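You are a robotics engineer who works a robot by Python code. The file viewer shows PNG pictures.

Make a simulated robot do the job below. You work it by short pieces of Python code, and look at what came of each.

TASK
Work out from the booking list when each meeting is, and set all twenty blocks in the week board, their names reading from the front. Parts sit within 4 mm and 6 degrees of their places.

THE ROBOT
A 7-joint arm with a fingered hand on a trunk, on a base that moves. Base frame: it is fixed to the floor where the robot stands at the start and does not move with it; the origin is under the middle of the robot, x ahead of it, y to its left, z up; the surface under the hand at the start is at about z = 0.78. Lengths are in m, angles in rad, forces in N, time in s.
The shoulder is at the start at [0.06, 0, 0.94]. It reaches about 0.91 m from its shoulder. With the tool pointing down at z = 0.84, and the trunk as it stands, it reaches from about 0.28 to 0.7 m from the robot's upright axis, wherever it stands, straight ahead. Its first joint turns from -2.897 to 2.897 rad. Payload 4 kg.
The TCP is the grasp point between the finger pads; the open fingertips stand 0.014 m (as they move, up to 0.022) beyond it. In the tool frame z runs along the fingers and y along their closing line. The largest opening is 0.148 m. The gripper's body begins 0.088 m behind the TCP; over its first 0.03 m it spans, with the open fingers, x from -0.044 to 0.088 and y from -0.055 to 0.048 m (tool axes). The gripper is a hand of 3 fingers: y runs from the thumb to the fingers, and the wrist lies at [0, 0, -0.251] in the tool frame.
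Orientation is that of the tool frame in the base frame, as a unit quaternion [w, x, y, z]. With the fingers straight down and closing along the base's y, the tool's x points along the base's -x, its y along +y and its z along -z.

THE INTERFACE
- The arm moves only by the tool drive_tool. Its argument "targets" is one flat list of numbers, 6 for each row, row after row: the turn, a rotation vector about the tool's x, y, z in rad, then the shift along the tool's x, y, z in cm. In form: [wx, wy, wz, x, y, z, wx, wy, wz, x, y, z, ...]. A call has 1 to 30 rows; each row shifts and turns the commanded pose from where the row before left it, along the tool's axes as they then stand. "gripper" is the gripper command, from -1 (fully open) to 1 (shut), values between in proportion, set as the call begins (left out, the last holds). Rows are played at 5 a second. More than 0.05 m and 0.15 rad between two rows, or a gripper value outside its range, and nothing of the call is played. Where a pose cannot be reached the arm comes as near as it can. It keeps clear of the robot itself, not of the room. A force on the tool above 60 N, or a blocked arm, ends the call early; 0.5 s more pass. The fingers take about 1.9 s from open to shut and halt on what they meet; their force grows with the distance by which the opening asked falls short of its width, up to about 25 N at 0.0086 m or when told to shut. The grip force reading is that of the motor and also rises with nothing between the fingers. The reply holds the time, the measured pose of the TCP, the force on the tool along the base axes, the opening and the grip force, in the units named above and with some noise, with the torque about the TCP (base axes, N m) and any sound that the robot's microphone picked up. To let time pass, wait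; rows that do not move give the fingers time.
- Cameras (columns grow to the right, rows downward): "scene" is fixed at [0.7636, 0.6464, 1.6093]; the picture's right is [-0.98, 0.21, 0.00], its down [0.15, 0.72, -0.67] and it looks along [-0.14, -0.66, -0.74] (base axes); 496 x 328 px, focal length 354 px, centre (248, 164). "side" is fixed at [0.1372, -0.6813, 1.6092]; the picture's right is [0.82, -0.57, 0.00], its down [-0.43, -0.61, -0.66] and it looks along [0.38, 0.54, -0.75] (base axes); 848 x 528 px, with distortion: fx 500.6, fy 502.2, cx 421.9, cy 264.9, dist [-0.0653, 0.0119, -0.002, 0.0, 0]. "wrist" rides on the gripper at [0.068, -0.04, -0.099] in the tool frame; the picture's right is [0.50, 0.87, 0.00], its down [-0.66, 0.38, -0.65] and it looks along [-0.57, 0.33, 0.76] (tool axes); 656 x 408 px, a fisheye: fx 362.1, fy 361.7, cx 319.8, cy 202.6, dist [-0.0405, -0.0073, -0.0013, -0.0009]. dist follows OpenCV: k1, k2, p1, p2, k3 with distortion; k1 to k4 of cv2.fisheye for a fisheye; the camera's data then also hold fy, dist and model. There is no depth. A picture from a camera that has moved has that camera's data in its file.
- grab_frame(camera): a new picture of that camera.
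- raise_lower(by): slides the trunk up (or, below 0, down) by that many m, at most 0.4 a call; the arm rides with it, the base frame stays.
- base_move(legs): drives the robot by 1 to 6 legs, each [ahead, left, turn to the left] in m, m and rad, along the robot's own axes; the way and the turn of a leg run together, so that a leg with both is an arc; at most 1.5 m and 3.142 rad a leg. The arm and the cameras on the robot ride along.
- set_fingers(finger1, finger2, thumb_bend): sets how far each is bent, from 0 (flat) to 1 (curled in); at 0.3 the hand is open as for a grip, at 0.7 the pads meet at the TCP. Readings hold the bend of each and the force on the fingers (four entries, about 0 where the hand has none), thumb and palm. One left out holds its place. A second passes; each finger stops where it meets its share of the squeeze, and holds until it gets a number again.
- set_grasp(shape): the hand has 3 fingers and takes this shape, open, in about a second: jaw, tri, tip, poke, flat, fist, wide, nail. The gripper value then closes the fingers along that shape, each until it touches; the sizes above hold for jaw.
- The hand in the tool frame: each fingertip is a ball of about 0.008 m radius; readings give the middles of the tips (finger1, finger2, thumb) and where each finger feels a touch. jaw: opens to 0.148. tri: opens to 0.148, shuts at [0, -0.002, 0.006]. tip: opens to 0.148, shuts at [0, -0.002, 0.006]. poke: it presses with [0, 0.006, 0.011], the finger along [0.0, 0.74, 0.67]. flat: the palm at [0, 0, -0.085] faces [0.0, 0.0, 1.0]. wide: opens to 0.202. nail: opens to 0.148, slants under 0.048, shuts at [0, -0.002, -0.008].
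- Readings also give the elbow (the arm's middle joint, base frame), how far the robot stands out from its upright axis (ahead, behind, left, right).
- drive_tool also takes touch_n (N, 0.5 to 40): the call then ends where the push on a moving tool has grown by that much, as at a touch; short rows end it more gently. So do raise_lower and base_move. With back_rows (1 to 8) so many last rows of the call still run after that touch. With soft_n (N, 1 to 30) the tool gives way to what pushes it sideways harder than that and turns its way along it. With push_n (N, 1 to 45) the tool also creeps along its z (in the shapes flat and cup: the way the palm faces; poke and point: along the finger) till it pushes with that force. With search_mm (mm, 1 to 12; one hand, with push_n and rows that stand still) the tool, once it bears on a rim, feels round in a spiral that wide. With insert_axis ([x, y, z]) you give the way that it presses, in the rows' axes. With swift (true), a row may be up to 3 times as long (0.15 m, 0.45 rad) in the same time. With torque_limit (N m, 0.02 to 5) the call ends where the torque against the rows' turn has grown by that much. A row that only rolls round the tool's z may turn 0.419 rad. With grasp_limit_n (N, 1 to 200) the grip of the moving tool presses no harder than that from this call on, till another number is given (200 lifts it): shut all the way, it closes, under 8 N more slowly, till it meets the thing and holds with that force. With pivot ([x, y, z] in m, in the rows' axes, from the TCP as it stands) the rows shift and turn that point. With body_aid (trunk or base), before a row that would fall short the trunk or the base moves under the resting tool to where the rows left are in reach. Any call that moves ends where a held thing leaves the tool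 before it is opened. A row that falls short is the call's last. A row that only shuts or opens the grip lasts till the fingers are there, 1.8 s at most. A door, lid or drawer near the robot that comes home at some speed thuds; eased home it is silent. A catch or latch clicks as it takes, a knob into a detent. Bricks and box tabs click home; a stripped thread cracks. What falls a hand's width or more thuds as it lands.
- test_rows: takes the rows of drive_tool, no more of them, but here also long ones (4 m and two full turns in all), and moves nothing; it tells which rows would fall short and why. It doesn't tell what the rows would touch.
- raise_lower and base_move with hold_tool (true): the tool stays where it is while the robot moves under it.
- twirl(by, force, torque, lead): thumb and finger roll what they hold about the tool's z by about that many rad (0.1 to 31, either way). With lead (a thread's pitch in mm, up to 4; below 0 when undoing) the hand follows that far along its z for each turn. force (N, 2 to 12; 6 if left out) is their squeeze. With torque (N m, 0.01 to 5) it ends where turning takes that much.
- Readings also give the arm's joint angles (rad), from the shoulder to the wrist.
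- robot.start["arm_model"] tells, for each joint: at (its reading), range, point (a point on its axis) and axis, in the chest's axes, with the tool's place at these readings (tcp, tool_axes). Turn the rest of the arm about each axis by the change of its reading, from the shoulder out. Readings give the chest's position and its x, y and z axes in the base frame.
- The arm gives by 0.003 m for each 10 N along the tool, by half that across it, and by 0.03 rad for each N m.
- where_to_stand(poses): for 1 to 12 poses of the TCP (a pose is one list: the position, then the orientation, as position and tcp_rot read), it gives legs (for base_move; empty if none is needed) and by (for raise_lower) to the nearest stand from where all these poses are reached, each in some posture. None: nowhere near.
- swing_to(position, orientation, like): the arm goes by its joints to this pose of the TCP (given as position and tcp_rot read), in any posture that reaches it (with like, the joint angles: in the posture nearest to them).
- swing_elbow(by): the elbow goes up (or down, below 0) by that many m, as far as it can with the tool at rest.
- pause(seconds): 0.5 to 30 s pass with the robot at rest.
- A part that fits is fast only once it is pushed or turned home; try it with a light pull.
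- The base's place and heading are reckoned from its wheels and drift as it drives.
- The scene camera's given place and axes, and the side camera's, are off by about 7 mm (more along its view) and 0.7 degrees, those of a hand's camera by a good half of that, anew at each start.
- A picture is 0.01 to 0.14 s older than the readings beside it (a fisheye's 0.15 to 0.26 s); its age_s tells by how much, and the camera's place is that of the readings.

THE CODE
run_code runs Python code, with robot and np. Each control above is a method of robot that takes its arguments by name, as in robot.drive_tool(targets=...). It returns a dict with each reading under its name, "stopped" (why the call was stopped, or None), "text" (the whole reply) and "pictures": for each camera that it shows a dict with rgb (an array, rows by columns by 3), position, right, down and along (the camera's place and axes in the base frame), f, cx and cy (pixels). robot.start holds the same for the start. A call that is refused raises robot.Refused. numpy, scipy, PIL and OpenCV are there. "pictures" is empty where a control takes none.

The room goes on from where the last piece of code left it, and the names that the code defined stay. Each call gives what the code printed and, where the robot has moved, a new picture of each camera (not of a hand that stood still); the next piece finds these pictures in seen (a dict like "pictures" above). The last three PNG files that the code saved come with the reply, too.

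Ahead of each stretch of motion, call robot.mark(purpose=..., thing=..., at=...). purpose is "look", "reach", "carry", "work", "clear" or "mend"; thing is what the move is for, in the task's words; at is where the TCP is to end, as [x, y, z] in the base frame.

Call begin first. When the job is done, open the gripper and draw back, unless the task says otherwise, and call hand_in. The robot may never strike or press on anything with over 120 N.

Request:
begin()

```text
The code runs in /workdir/runs/start0.
time: 0.0
position: [0.3274, -0.2229, 0.9681]
tcp_rot: [0.0, 0.0, 1.0, 0.0]
ft_force: [0.1, -0.2, 0.9]
ft_torque: [-0.01, 0.03, -0.04]
grip_width: 0.1482
finger_force: 0.1
shape: jaw
bend: [0.3, 0.3, 0.3]
finger forces: [0.0, 0.0, 0.1, 0.1, 0.0, 0.1]
fingertips: [[0.0707, 0.0403, 0.0065], [-0.0711, 0.04, 0.006], [-0.0007, -0.0822, 0.0062]]
joint angles: [0.302, -0.028, -0.386, 1.89, -0.01, 1.278, -2.255]
elbow: [0.0791, -0.0166, 1.2792]
trunk travel left (down, up): [-0.375, 0.215]
robot x, y, heading: [0.0001, -0.0023, 0.006]
stands out: [0.41, 0.285, 0.322, 0.314]
chest position: [-0.0003, 0.0001, 0.9399]
chest axes: [[1.0, 0.0, 0.0], [0.0, 1.0, 0.0], [0.0, 0.0, 1.0]]
at 0 s; pictures: scene, wrist, side
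```

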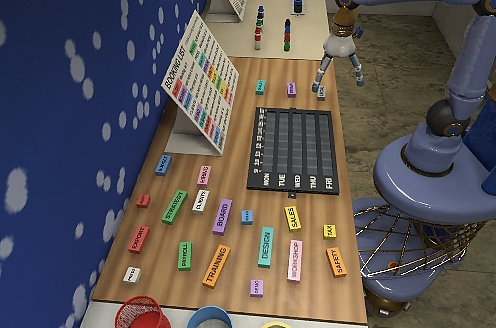

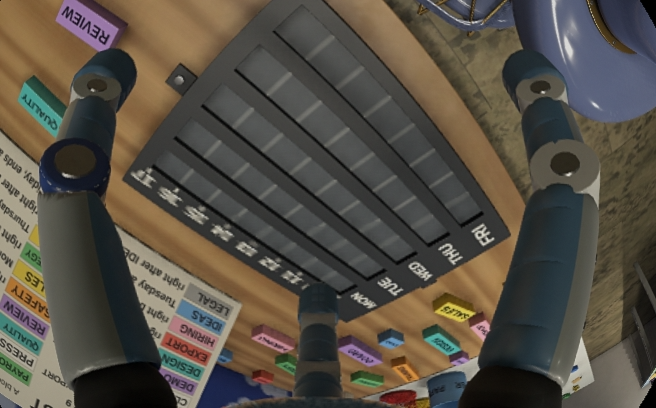

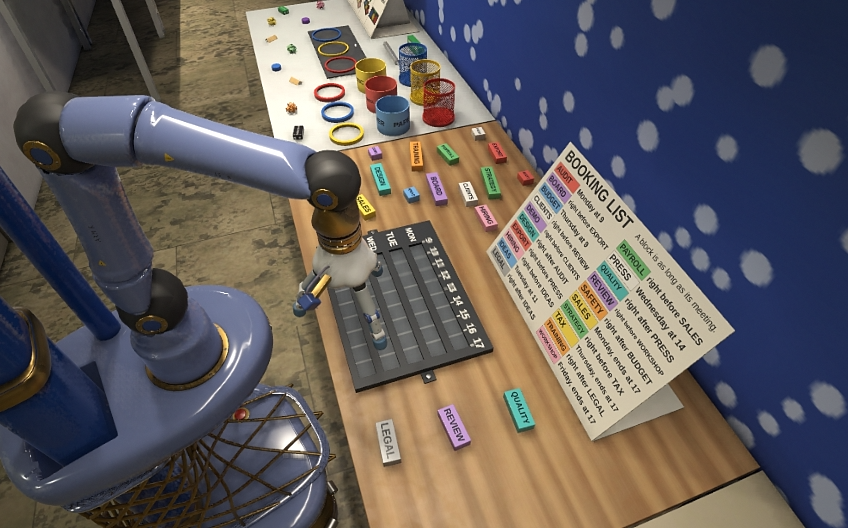

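```python
from PIL import Image
import cv2, json
print(robot.start.keys())
for k,v in robot.start.items():
    if k not in('pictures','text'): print(k,v)
P=robot.start['pictures']
for c in P:
    print(c,{k:(v if k!='rgb' else v.shape) for k,v in P[c].items()})
def crop(rgb,x0,y0,x1,y1,s,name):
    im=cv2.resize(rgb[y0:y1,x0:x1],None,fx=s,fy=s,interpolation=cv2.INTER_CUBIC)
    Image.fromarray(im).save(name)
crop(P['side']['rgb'],470,130,750,450,4,'a.png')
crop(P['scene']['rgb'],100,60,360,320,4,'b.png')
crop(P['side']['rgb'],320,110,560,480,4,'c.png')
```

```text
dict_keys(['stopped', 'text', 'time', 'position', 'tcp_rot', 'ft_force', 'ft_torque', 'grip_width', 'finger_force', 'shape', 'bend', 'finger forces', 'fingertips', 'joint angles', 'elbow', 'trunk travel left (down, up)', 'robot x, y, heading', 'stands out', 'chest position', 'chest axes', 'pictures', 'arm_model'])
stopped None
time 0.0
position [0.3274, -0.2229, 0.9681]
tcp_rot [0.0, 0.0, 1.0, 0.0]
ft_force [0.1, -0.2, 0.9]
ft_torque [-0.01, 0.03, -0.04]
grip_width 0.1482
finger_force 0.1
shape jaw
bend [0.3, 0.3, 0.3]
finger forces [0.0, 0.0, 0.1, 0.1, 0.0, 0.1]
fingertips [[0.0707, 0.0403, 0.0065], [-0.0711, 0.04, 0.006], [-0.0007, -0.0822, 0.0062]]
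joint angles [0.302, -0.028, -0.386, 1.89, -0.01, 1.278, -2.255]
elbow [0.0791, -0.0166, 1.2792]
trunk travel left (down, up) [-0.375, 0.215]
robot x, y, heading [0.0001, -0.0023, 0.006]
stands out [0.41, 0.285, 0.322, 0.314]
chest position [-0.0003, 0.0001, 0.9399]
chest axes [[1.0, 0.0, 0.0], [0.0, 1.0, 0.0], [0.0, 0.0, 1.0]]
arm_model {'at': [0.30142, -0.02775, -0.38572, 1.88932, -0.01117, 1.27776, -2.25444], 'range': [[-2.86234, 2.86234], [-1.46608, 2.05949], [-2.56563, 2.56563], [0.03491, 2.56563], [-2.86234, 2.86234], [-2.00713, 2.00713], [-3.00197, 3.00197]], 'point': [[0.06, 0.0, -0.1617], [0.06, 0.0, 0.0002], [0.0573, 0.0008, 0.1011], [0.0793, -0.0204, 0.3376], [0.164, -0.09, 0.3427], [0.3272, -0.223, 0.2792], [0.3272, -0.223, 0.2092]], 'axis': [[0.0, 0.0, -1.0], [0.2969, 0.9549, 0.0], [-0.0266, 0.0082, 0.9996], [0.6342, 0.7731, 0.0105], [0.7422, -0.6049, -0.2886], [0.6317, 0.7752, -0.0003], [0.0, -0.0003, -1.0]], 'slides': [False, False, False, False, False, False, False], 'tcp': [0.3272, -0.2231, 0.0285], 'tool_axes': [[-1.0, 0.0001, 0.0], [0.0001, 1.0, -0.0003], [0.0, -0.0003, -1.0]]}
scene {'position': array([0.7636, 0.6464, 1.6093]), 'right': array([-0.9784,  0.2067,  0.    ]), 'down': array([ 0.1531,  0.7248, -0.6718]), 'along': array([-0.1388, -0.6573, -0.7408]), 'f': 353.9, 'cx': 248.0, 'cy': 164.0, 'age_s': 0.038, 'rgb': (328, 496, 3)}
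wrist {'position': array([ 0.2593, -0.2628,  1.068 ]), 'right': array([-4.991e-01,  8.666e-01,  2.000e-04]), 'down': array([0.6551, 0.3772, 0.6546]), 'along': array([ 0.5672,  0.3268, -0.756 ]), 'f': 362.1, 'cx': 319.8, 'cy': 202.6, 'fy': 361.7, 'dist': array([-0.0405, -0.0073, -0.0013, -0.0009]), 'model': 'fisheye', 'age_s': 0.207, 'rgb': (408, 656, 3)}
side {'position': array([ 0.1372, -0.6813,  1.6092]), 'right': array([ 0.8183, -0.5747,  0.    ]), 'down': array([-0.4303, -0.6127, -0.663 ]), 'along': array([ 0.381 ,  0.5425, -0.7487]), 'f': 500.6, 'cx': 421.9, 'cy': 264.9, 'fy': 502.2, 'dist': array([-0.0653,  0.0119, -0.002 ,  0.    ,  0.    ]), 'model': 'radial', 'age_s': 0.023, 'rgb': (528, 848, 3)}
at 0 s; pictures: a.png, b.png, c.png
```

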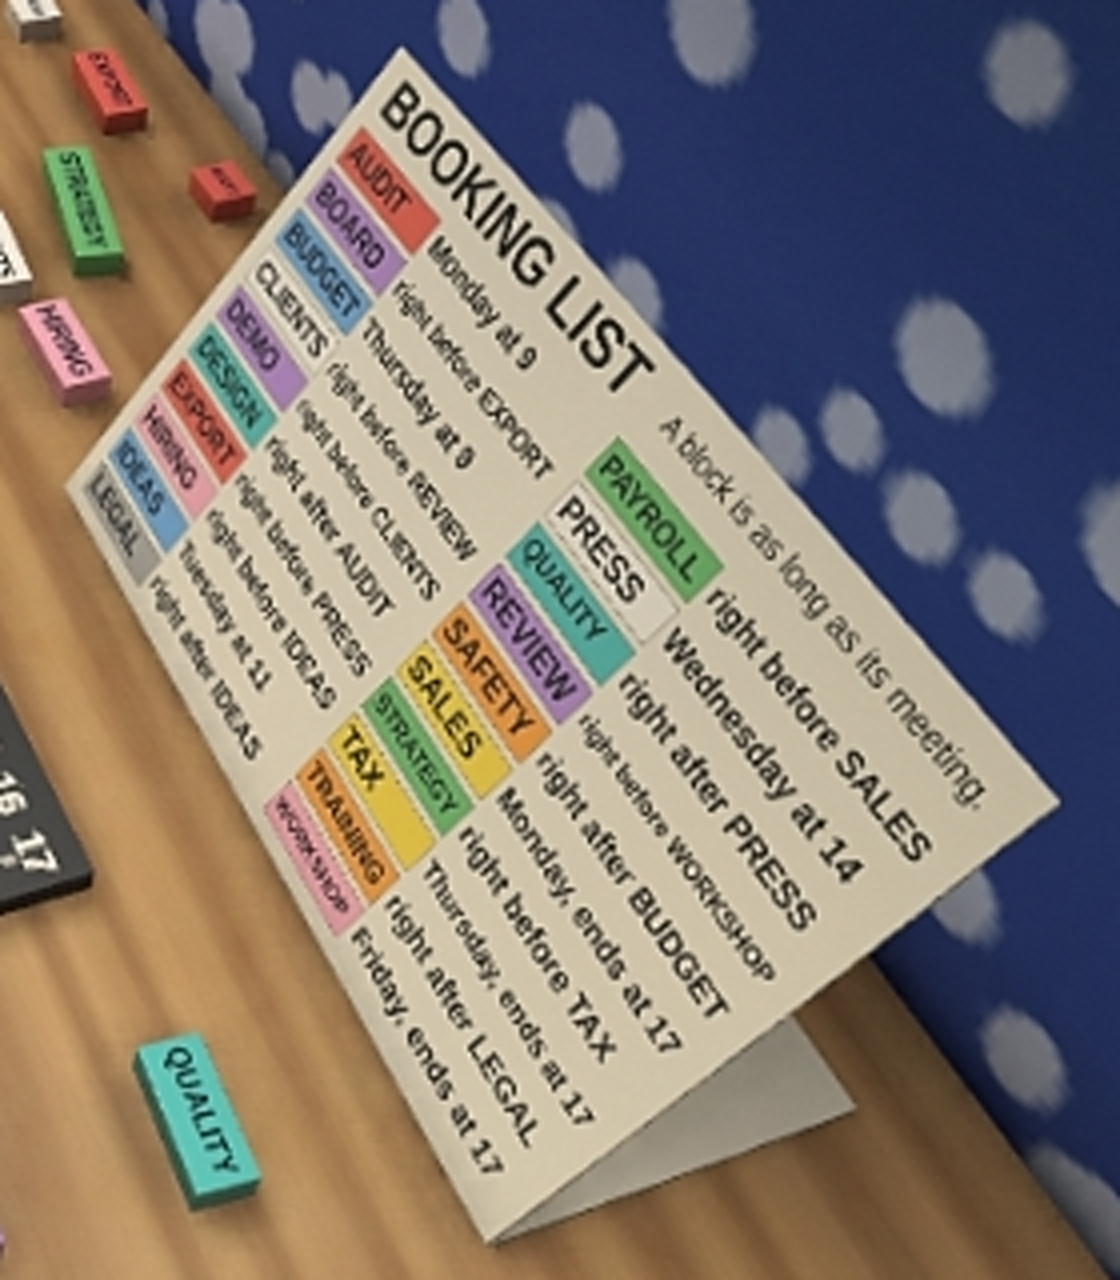

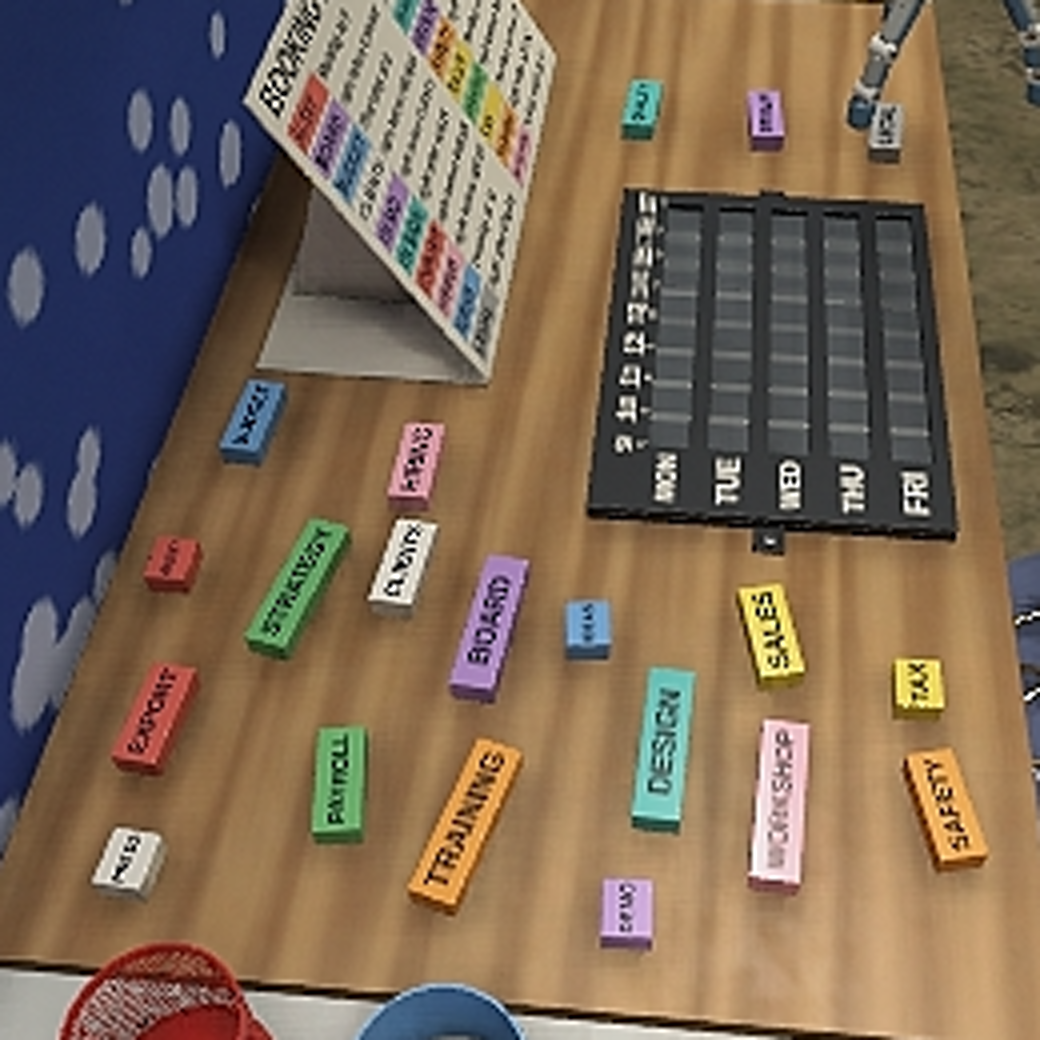

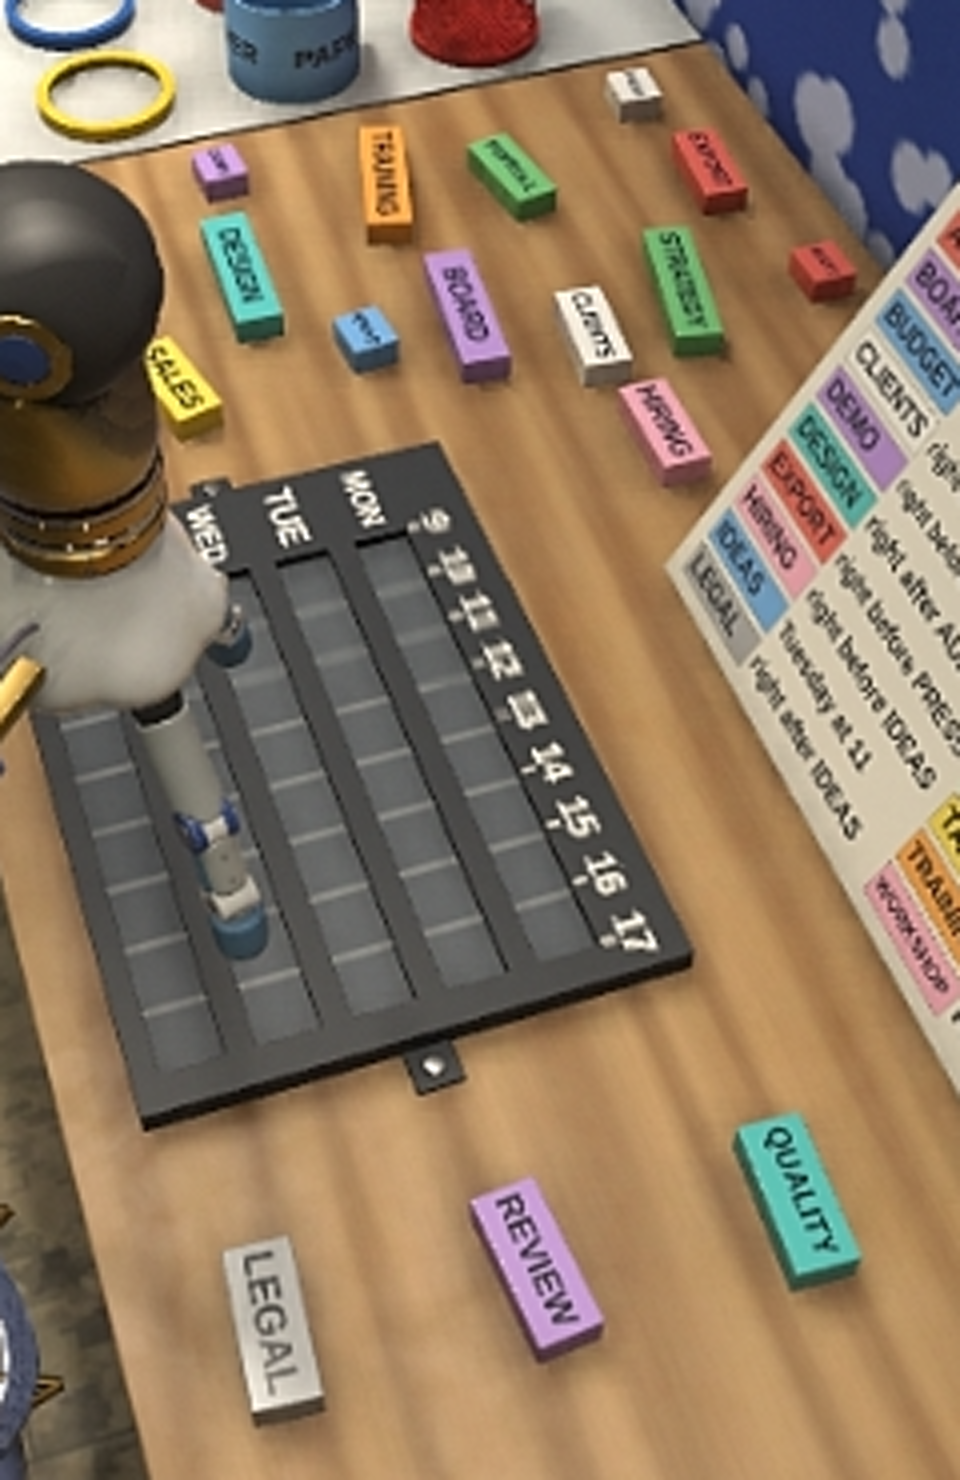

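```python
from scipy.spatial.transform import Rotation as Rot
def grab(cam,n=1):
    ims=[];p=None
    for i in range(n):
        r=robot.grab_frame(camera=cam)
        p=r['pictures'][cam] if 'pictures' in r else r
        ims.append(p['rgb'].astype(np.float32))
    p=dict(p); p['rgb']=np.clip(np.mean(ims,0),0,255).astype(np.uint8); return p
def project(p,X):
    X=np.asarray(X,float); sh=X.shape[:-1]; X=X.reshape(-1,3)
    R=np.array([p['right'],p['down'],p['along']]); c=(X-p['position'])@R.T
    x=c[:,0]/c[:,2]; y=c[:,1]/c[:,2]
    m=p.get('model'); f=p['f']; fy=p.get('fy',f)
    if m=='fisheye':
        r=np.hypot(c[:,0],c[:,1]); th=np.arctan2(r,c[:,2]); k=p['dist']
        td=th*(1+k[0]*th**2+k[1]*th**4+k[2]*th**6+k[3]*th**8)
        x=c[:,0]/np.maximum(r,1e-9)*td; y=c[:,1]/np.maximum(r,1e-9)*td
    elif m=='radial':
        k1,k2,p1,p2,k3=p['dist']; r2=x*x+y*y; d=1+k1*r2+k2*r2**2+k3*r2**3
        x,y=x*d+2*p1*x*y+p2*(r2+2*x*x), y*d+p1*(r2+2*y*y)+2*p2*x*y
    return np.stack([f*x+p['cx'],fy*y+p['cy']],-1).reshape(sh+(2,))
def ray(p,uv):
    uv=np.asarray(uv,float).reshape(-1,1,2); f=p['f']; K=np.array([[f,0,p['cx']],[0,p.get('fy',f),p['cy']],[0,0,1]])
    m=p.get('model')
    if m=='fisheye': n=cv2.fisheye.undistortPoints(uv,K,np.array(p['dist'],float))
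    elif m=='radial': n=cv2.undistortPoints(uv,K,np.array(p['dist'],float))
    else: n=cv2.undistortPoints(uv,K,None)
    n=n.reshape(-1,2); R=np.array([p['right'],p['down'],p['along']])
    d=np.c_[n,np.ones(len(n))]@R
    return d/np.linalg.norm(d,axis=1,keepdims=True)
def onplane(p,uv,z):
    d=ray(p,uv); t=(z-p['position'][2])/d[:,2]; return p['position']+d*t[:,None]
def ortho(p,x0,x1,y0,y1,z,res=0.0005,grid=0.05):
    # picture: up = +x, right = -y
    xs=np.arange(x1,x0,-res); ys=np.arange(y1,y0,-res)
    X=np.stack(list(np.meshgrid(xs,ys,indexing='ij'))+[np.full((len(xs),len(ys)),z)],-1)
    uv=project(p,X).astype(np.float32)
    im=cv2.remap(p['rgb'],uv[...,0],uv[...,1],cv2.INTER_CUBIC)
    if grid:
        im=im.copy()
        for x in np.arange(np.ceil(x0/grid)*grid,x1,grid):
            r=int(round((x1-x)/res)); cv2.line(im,(0,r),(12,r),(255,255,0),1); cv2.putText(im,'%.2f'%x,(14,r+4),0,0.4,(255,255,0),1)
        for y in np.arange(np.ceil(y0/grid)*grid,y1,grid):
            c=int(round((y1-y)/res)); cv2.line(im,(c,0),(c,12),(255,255,0),1); cv2.putText(im,'%.2f'%y,(c-15,24),0,0.4,(255,255,0),1)
    return im
def save(im,n): Image.fromarray(im).save(n)
S0=grab('scene',8); D0=grab('side',8); W0=grab('wrist',6)
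save(ortho(S0,0.25,0.9,-0.45,0.55,0.795,0.0007),'a.png')
save(ortho(D0,0.25,0.9,-0.45,0.55,0.795,0.0007),'b.png')
save(ortho(W0,0.25,0.9,-0.45,0.55,0.795,0.0007),'c.png')
```

```text
at 0 s; pictures: a.png, b.png, c.png
```

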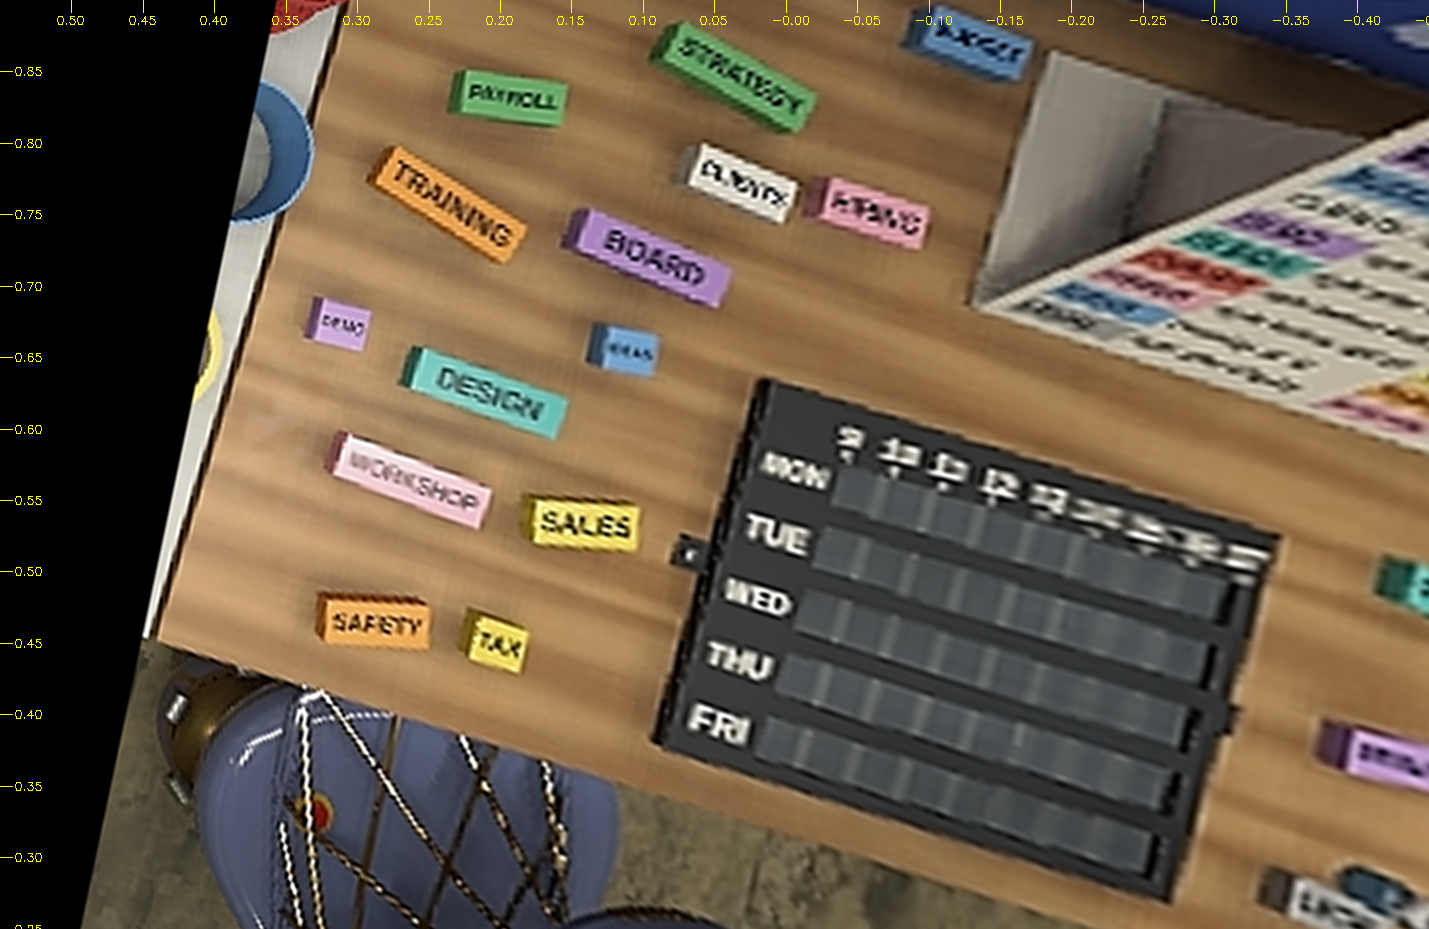

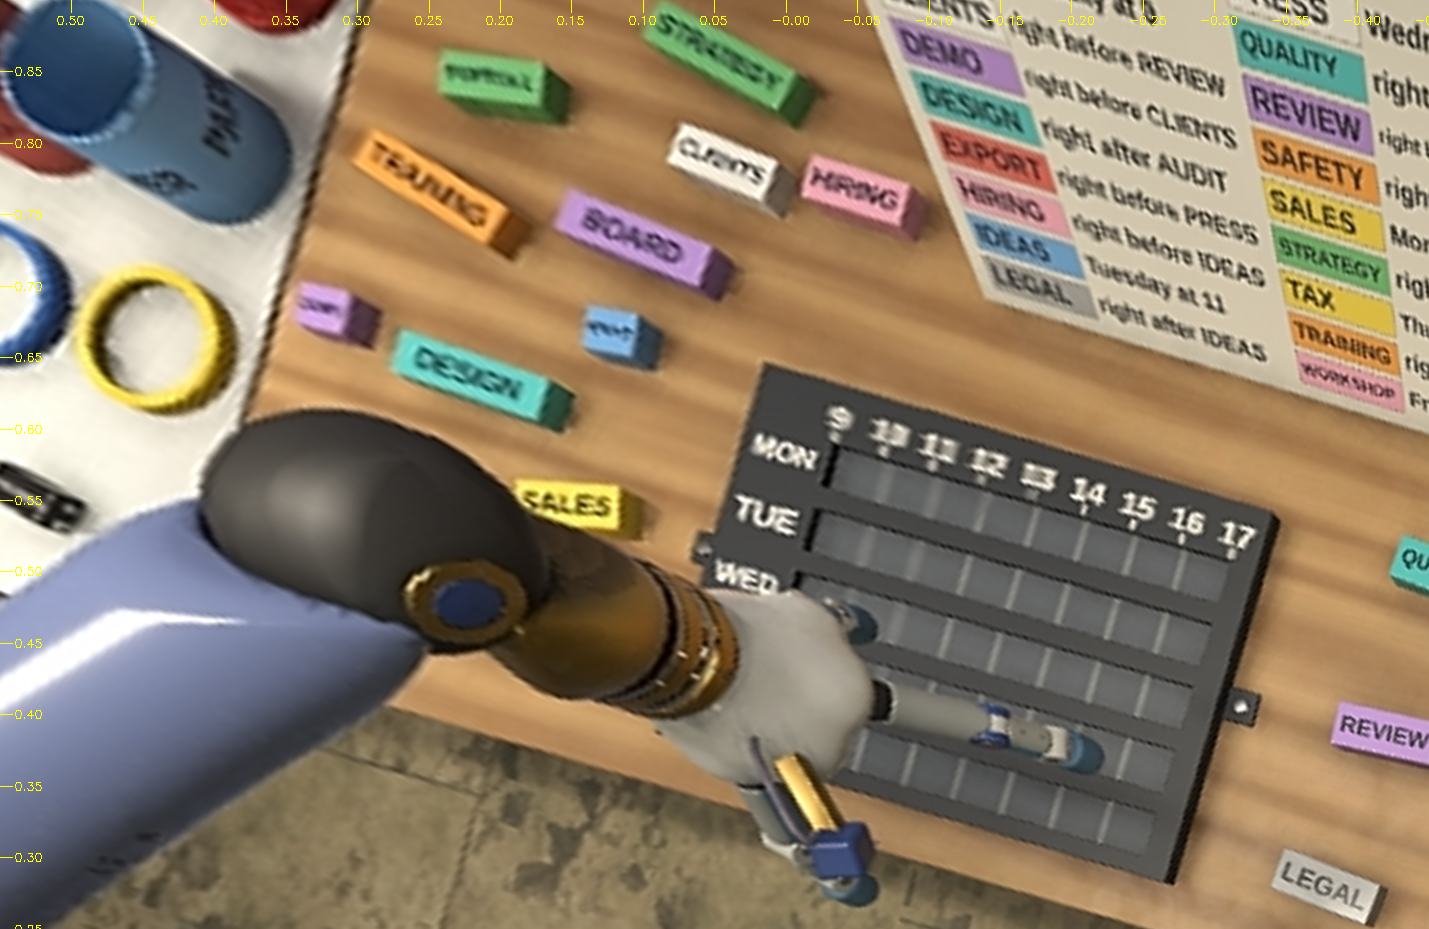

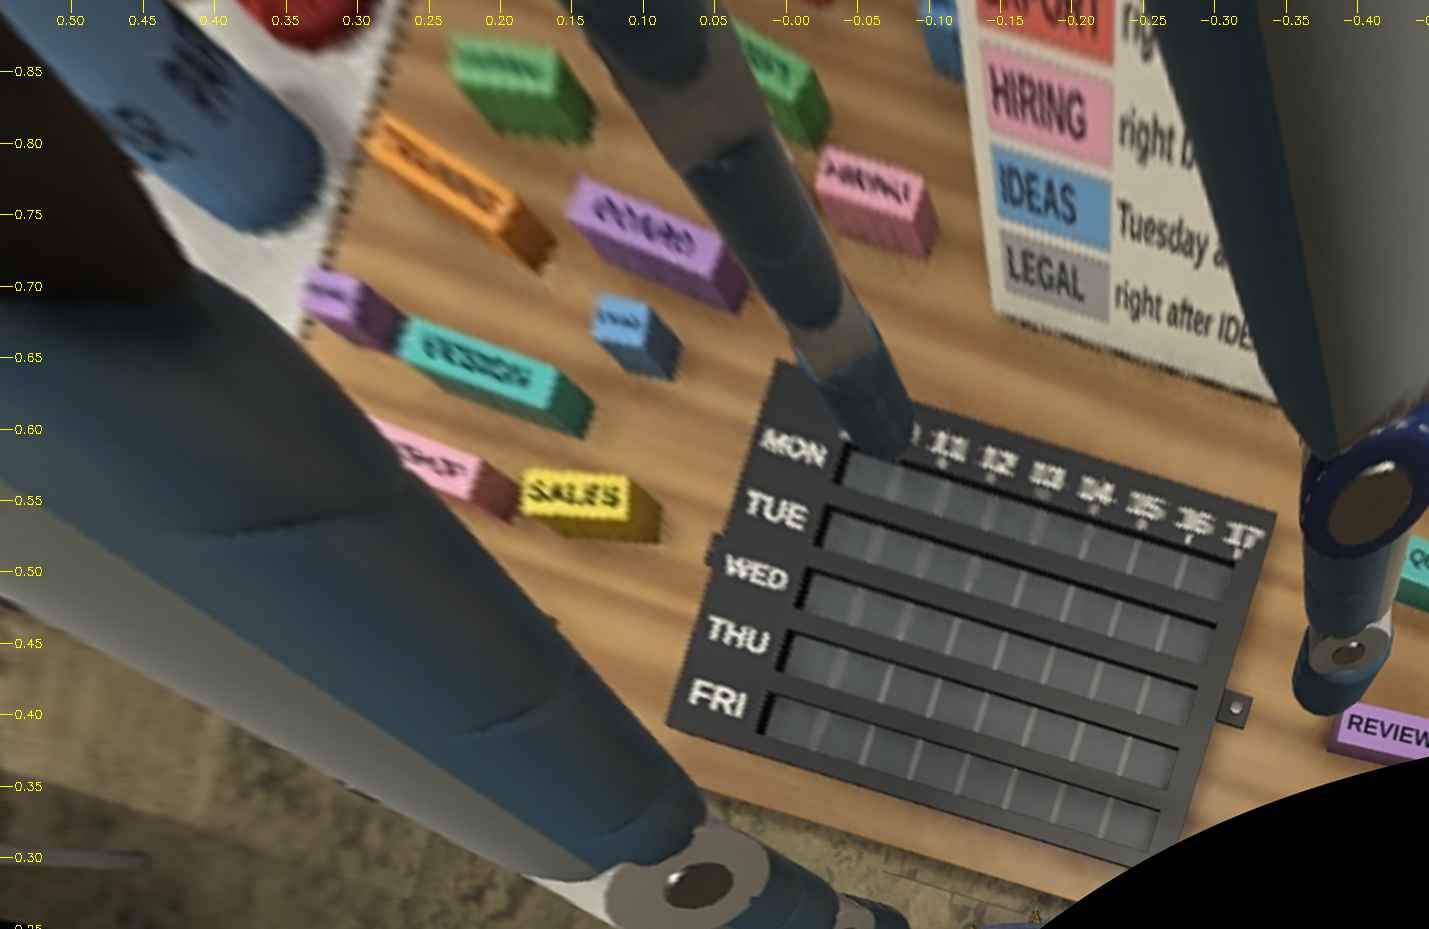

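```python
def cropg(rgb,x0,y0,x1,y1,s,name=None,step=10,gamma=1.0):
    im=cv2.resize(rgb[y0:y1,x0:x1],None,fx=s,fy=s,interpolation=cv2.INTER_CUBIC)
    if gamma!=1: im=(255*(im/255.)**gamma).astype(np.uint8)
    im=np.ascontiguousarray(im)
    for x in range((x0//step+1)*step,x1,step):
        c=int((x-x0+0.5)*s); cv2.line(im,(c,0),(c,8),(255,255,0),1); cv2.putText(im,str(x),(c-12,20),0,0.4,(255,255,0),1)
    for y in range((y0//step+1)*step,y1,step):
        r=int((y-y0+0.5)*s); cv2.line(im,(0,r),(8,r),(255,255,0),1); cv2.putText(im,str(y),(10,r+4),0,0.4,(255,255,0),1)
    if name: save(im,name)
    return im
cropg(W0['rgb'],110,0,530,340,3,'a.png',20,0.7)
cropg(D0['rgb'],310,205,510,405,6,'b.png',10,0.7)
cropg(S0['rgb'],235,95,350,210,10,'c.png',10,0.7)
```

```text
at 0 s; pictures: a.png, b.png, c.png
```

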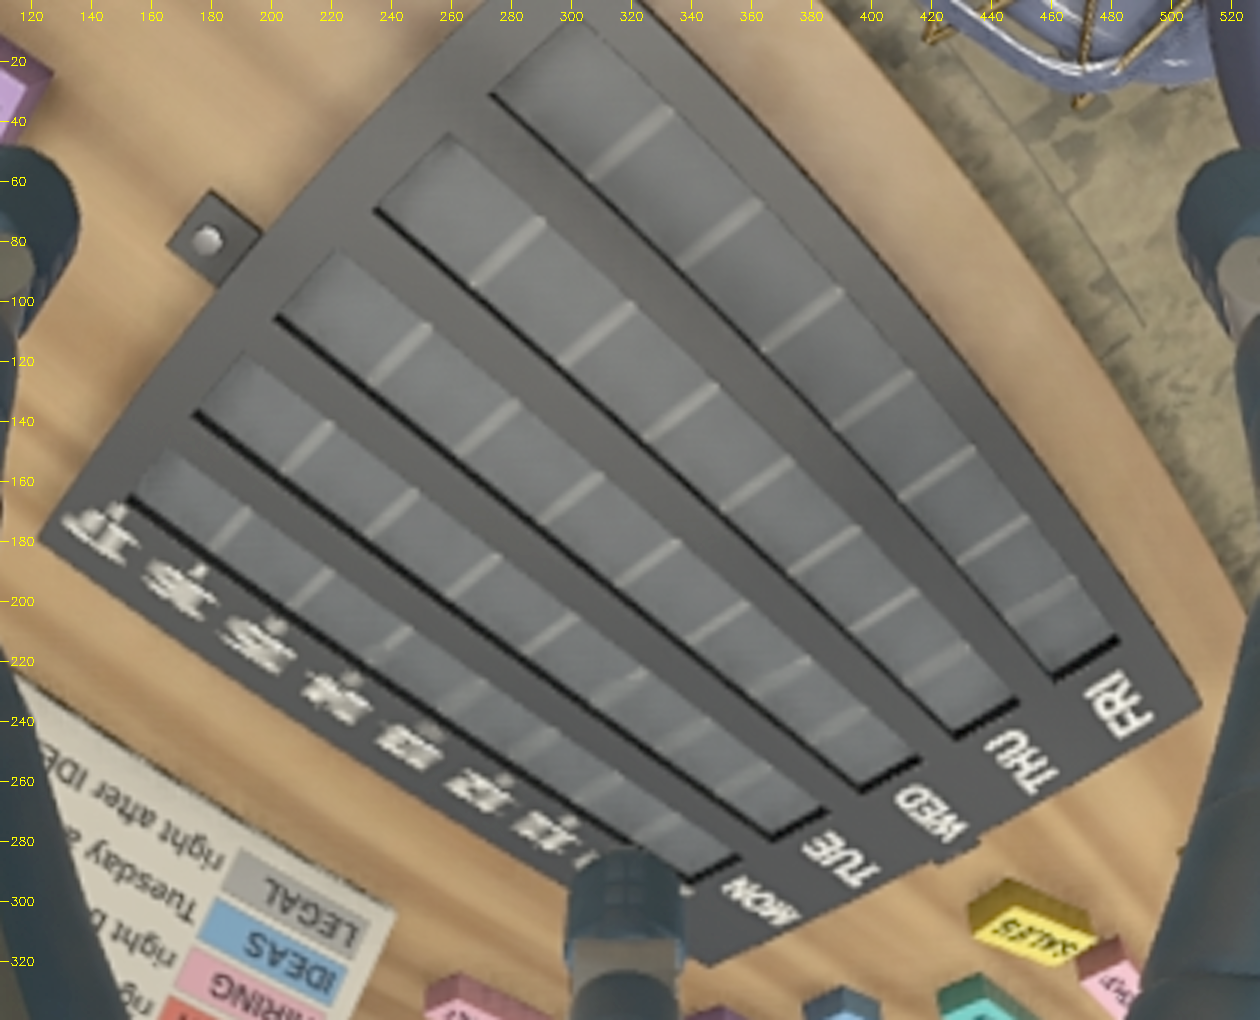

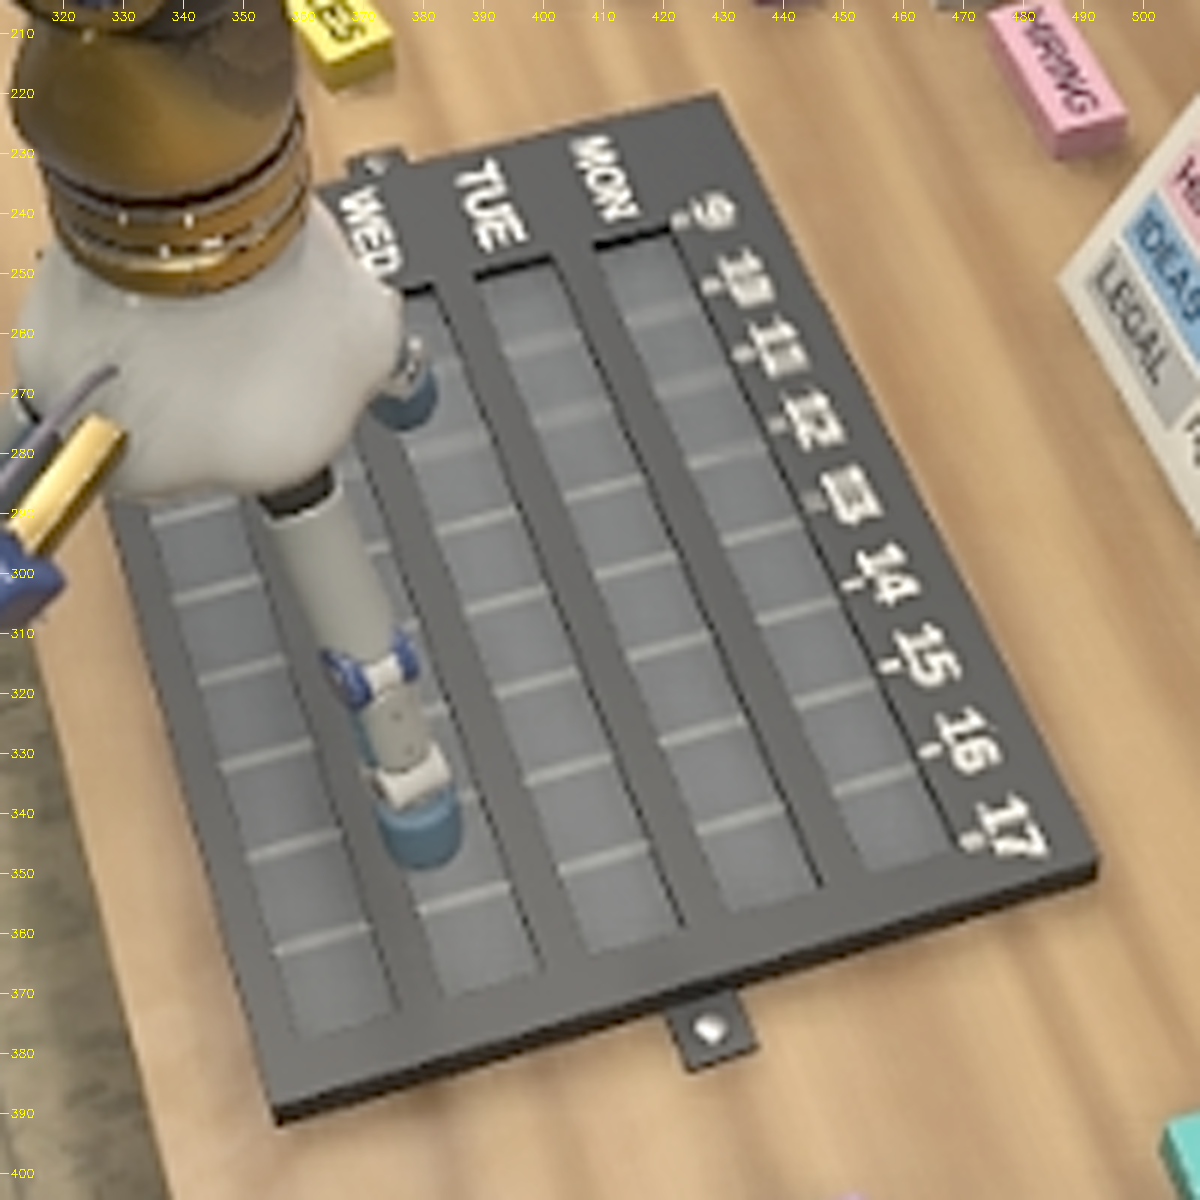

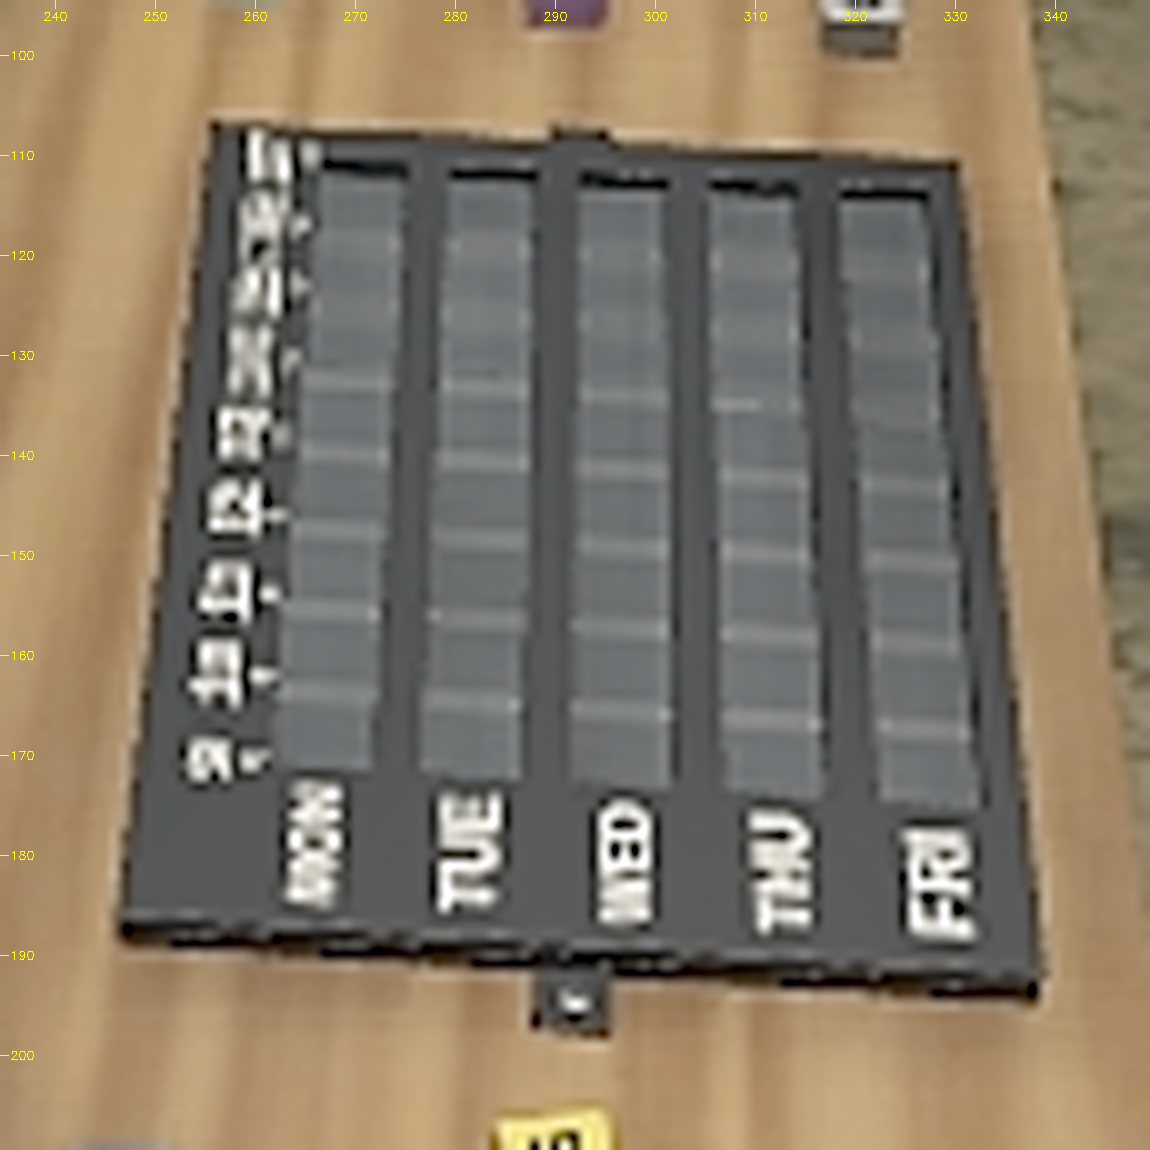

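```python
from scipy.optimize import least_squares
def cp(pts,x0,y0,s): return np.array([[x0+c/s-0.5,y0+r/s-0.5] for c,r in pts])
def adj(p,d):
    q=dict(p); R=np.array([p['right'],p['down'],p['along']]).T
    u,_,vt=np.linalg.svd(R); R=u@vt
    R2=R@Rot.from_rotvec(d[3:6]).as_matrix()
    q['position']=p['position']+R@np.array(d[:3]); q['right'],q['down'],q['along']=R2.T; return q
# feature = (akey,row,bkey,zkey)
obs=[]
def add(cam,crop_,L):
    for ft,px in L: obs.append((cam,ft,cp([px],*crop_)[0]))
add('w',(110,0,3),[(('L',i,'f','t'),p) for i,p in enumerate([(124,500),(191,415),(273,319),(372,210),(487,95)])]+
 [(('L',i,'n','t'),p) for i,p in enumerate([(172,447),(246,352),(339,249),(449,133),(580,17)])]+
 [(('0',i+1,'f','t'),p) for i,p in enumerate([(774,843),(862,796),(957,742),(1056,685)])]+
 [(('0',i,'n','t'),p) for i,p in enumerate([(745,859),(830,812),(924,762),(1022,704),(1122,642)])]+
 [(('R',0,'F','t'),(39,538)),(('l',0,'F','t'),(709,967)),(('l',4,'N','t'),(1202,706))])
add('d',(310,205,6),[(('l',0,'F','t'),(717,92)),(('R',0,'F','t'),(1098,857)),(('R',4,'N','t'),(273,1104)),(('R',0,'F','0'),(1097,880)),(('R',4,'N','0'),(279,1127))]+
 [(('0',i,'f','t'),p) for i,p in enumerate([(672,225),(552,254),(433,283)])]+[(('0',i,'n','t'),p) for i,p in enumerate([(592,243),(472,272)])]+
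 [(('L',i,'f','t'),p) for i,p in enumerate([(958,851),(824,889),(686,929),(545,972),(402,1013)])]+
 [(('L',i,'n','t'),p) for i,p in enumerate([(872,876),(735,915),(595,957),(447,998),(300,1042)])])
add('s',(235,95,10),[(('R',0,'F','t'),(212,122)),(('R',4,'N','t'),(961,161)),(('l',0,'F','t'),(118,920)),(('l',4,'N','t'),(1043,978))]+
 [(('0',i,'f','t'),p) for i,p in enumerate([(272,767),(420,775),(572,783),(725,793),(880,803)])]+
 [(('0',i,'n','t'),p) for i,p in enumerate([(372,772),(522,781),(673,789),(826,799),(982,809)])]+
 [(('L',i,'f','t'),p) for i,p in enumerate([(320,157),(448,165),(578,171),(708,178),(838,185)])]+
 [(('L',i,'n','t'),p) for i,p in enumerate([(408,162),(538,169),(668,176),(798,182),(928,189)])])
names=['x','y','th','zt','z0','L','p','w','a0','a1','b0','b1']
x0=np.array([0.59,-0.04,-0.26,0.79,0.78,0.288,0.046,0.031,0.06,0.015,0.035,0.015])
def b2w(B,a,b,z):
    a,b,z=np.broadcast_arrays(np.asarray(a,float),np.asarray(b,float),np.asarray(z,float))
    c,s=np.cos(B['th']),np.sin(B['th'])
    return np.stack([B['x']+a*s-b*c,B['y']-a*c-b*s,z],-1)
def featpt(B,ft):
    ak,i,bk,zk=ft
    a={'0':0,'L':B['L'],'l':-B['a0'],'R':B['L']+B['a1']}[ak]
    b=i*B['p']+{'f':0,'n':B['w'],'F':-B['b0'],'N':B['w']+B['b1']}[bk]
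    return b2w(B,a,b,B['zt'] if zk=='t' else B['z0'])
def res(x):
    B=dict(zip(names,x[:12])); C={'w':adj(W0,x[12:18]),'d':adj(D0,x[18:24]),'s':adj(S0,x[24:30])}
    r=[(project(C[c],featpt(B,ft))-uv)/0.5 for c,ft,uv in obs]
    pr=np.r_[x[12:15]/0.0025,x[15:18]/0.004,x[18:21]/0.005,x[21:24]/0.008,x[24:27]/0.005,x[27:30]/0.008,(B['z0']-0.78)/0.005]
    return np.r_[np.concatenate(r),pr]
sol=least_squares(res,np.r_[x0,np.zeros(18)],x_scale=0.01)
cov=np.linalg.inv(sol.jac.T@sol.jac); sd=np.sqrt(np.diag(cov))
for n,v,s in zip(names,sol.x,sd): print(n,round(v,4),round(s,4))
print(sol.x[12:].reshape(3,6).round(4)); print(np.std(sol.fun[:-19])*0.5)
B=dict(zip(names,sol.x[:12])); dW,dD,dS=sol.x[12:].reshape(3,6)
def orthoB(p,B,a0,a1,b0,b1,z,res=0.0005,grid=0.05):
    A,Bb=np.meshgrid(np.arange(a0,a1,res),np.arange(b0,b1,res))
    uv=project(p,b2w(B,A,Bb,z)).astype(np.float32)
    im=cv2.remap(p['rgb'],uv[...,0],uv[...,1],cv2.INTER_CUBIC).copy()
    if grid:
        for x in np.arange(np.ceil(b0/grid)*grid,b1,grid):
            r=int(round((x-b0)/res)); cv2.line(im,(0,r),(12,r),(255,255,0),1); cv2.putText(im,'%.2f'%x,(14,r+4),0,0.4,(255,255,0),1)
        for y in np.arange(np.ceil(a0/grid)*grid,a1,grid):
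            c=int(round((y-a0)/res)); cv2.line(im,(c,0),(c,12),(255,255,0),1); cv2.putText(im,'%.2f'%y,(c-15,24),0,0.4,(255,255,0),1)
    return im
save(orthoB(adj(S0,dS),B,-0.5,0.55,-0.4,0.3,0.80,0.0007),'a.png')
save(orthoB(adj(D0,dD),B,-0.5,0.55,-0.4,0.3,0.80,0.0007),'b.png')
```

```text
x 0.593 0.0026
y -0.0388 0.0024
th -0.2935 0.0031
zt 0.7926 0.0026
z0 0.7789 0.0028
L 0.289 0.0012
p 0.046 0.0002
w 0.0309 0.0003
a0 0.0619 0.0007
a1 0.0176 0.0005
b0 0.0406 0.0005
b1 0.0132 0.0005
[[ 0.0003 -0.0002 -0.001   0.0009 -0.0003 -0.0043]
 [-0.0011  0.0002  0.0017 -0.0027  0.0055  0.005 ]
 [-0.0037 -0.0002  0.0001 -0.0042 -0.0109  0.0026]]
0.27729627697545456
at 0 s; pictures: a.png, b.png
```

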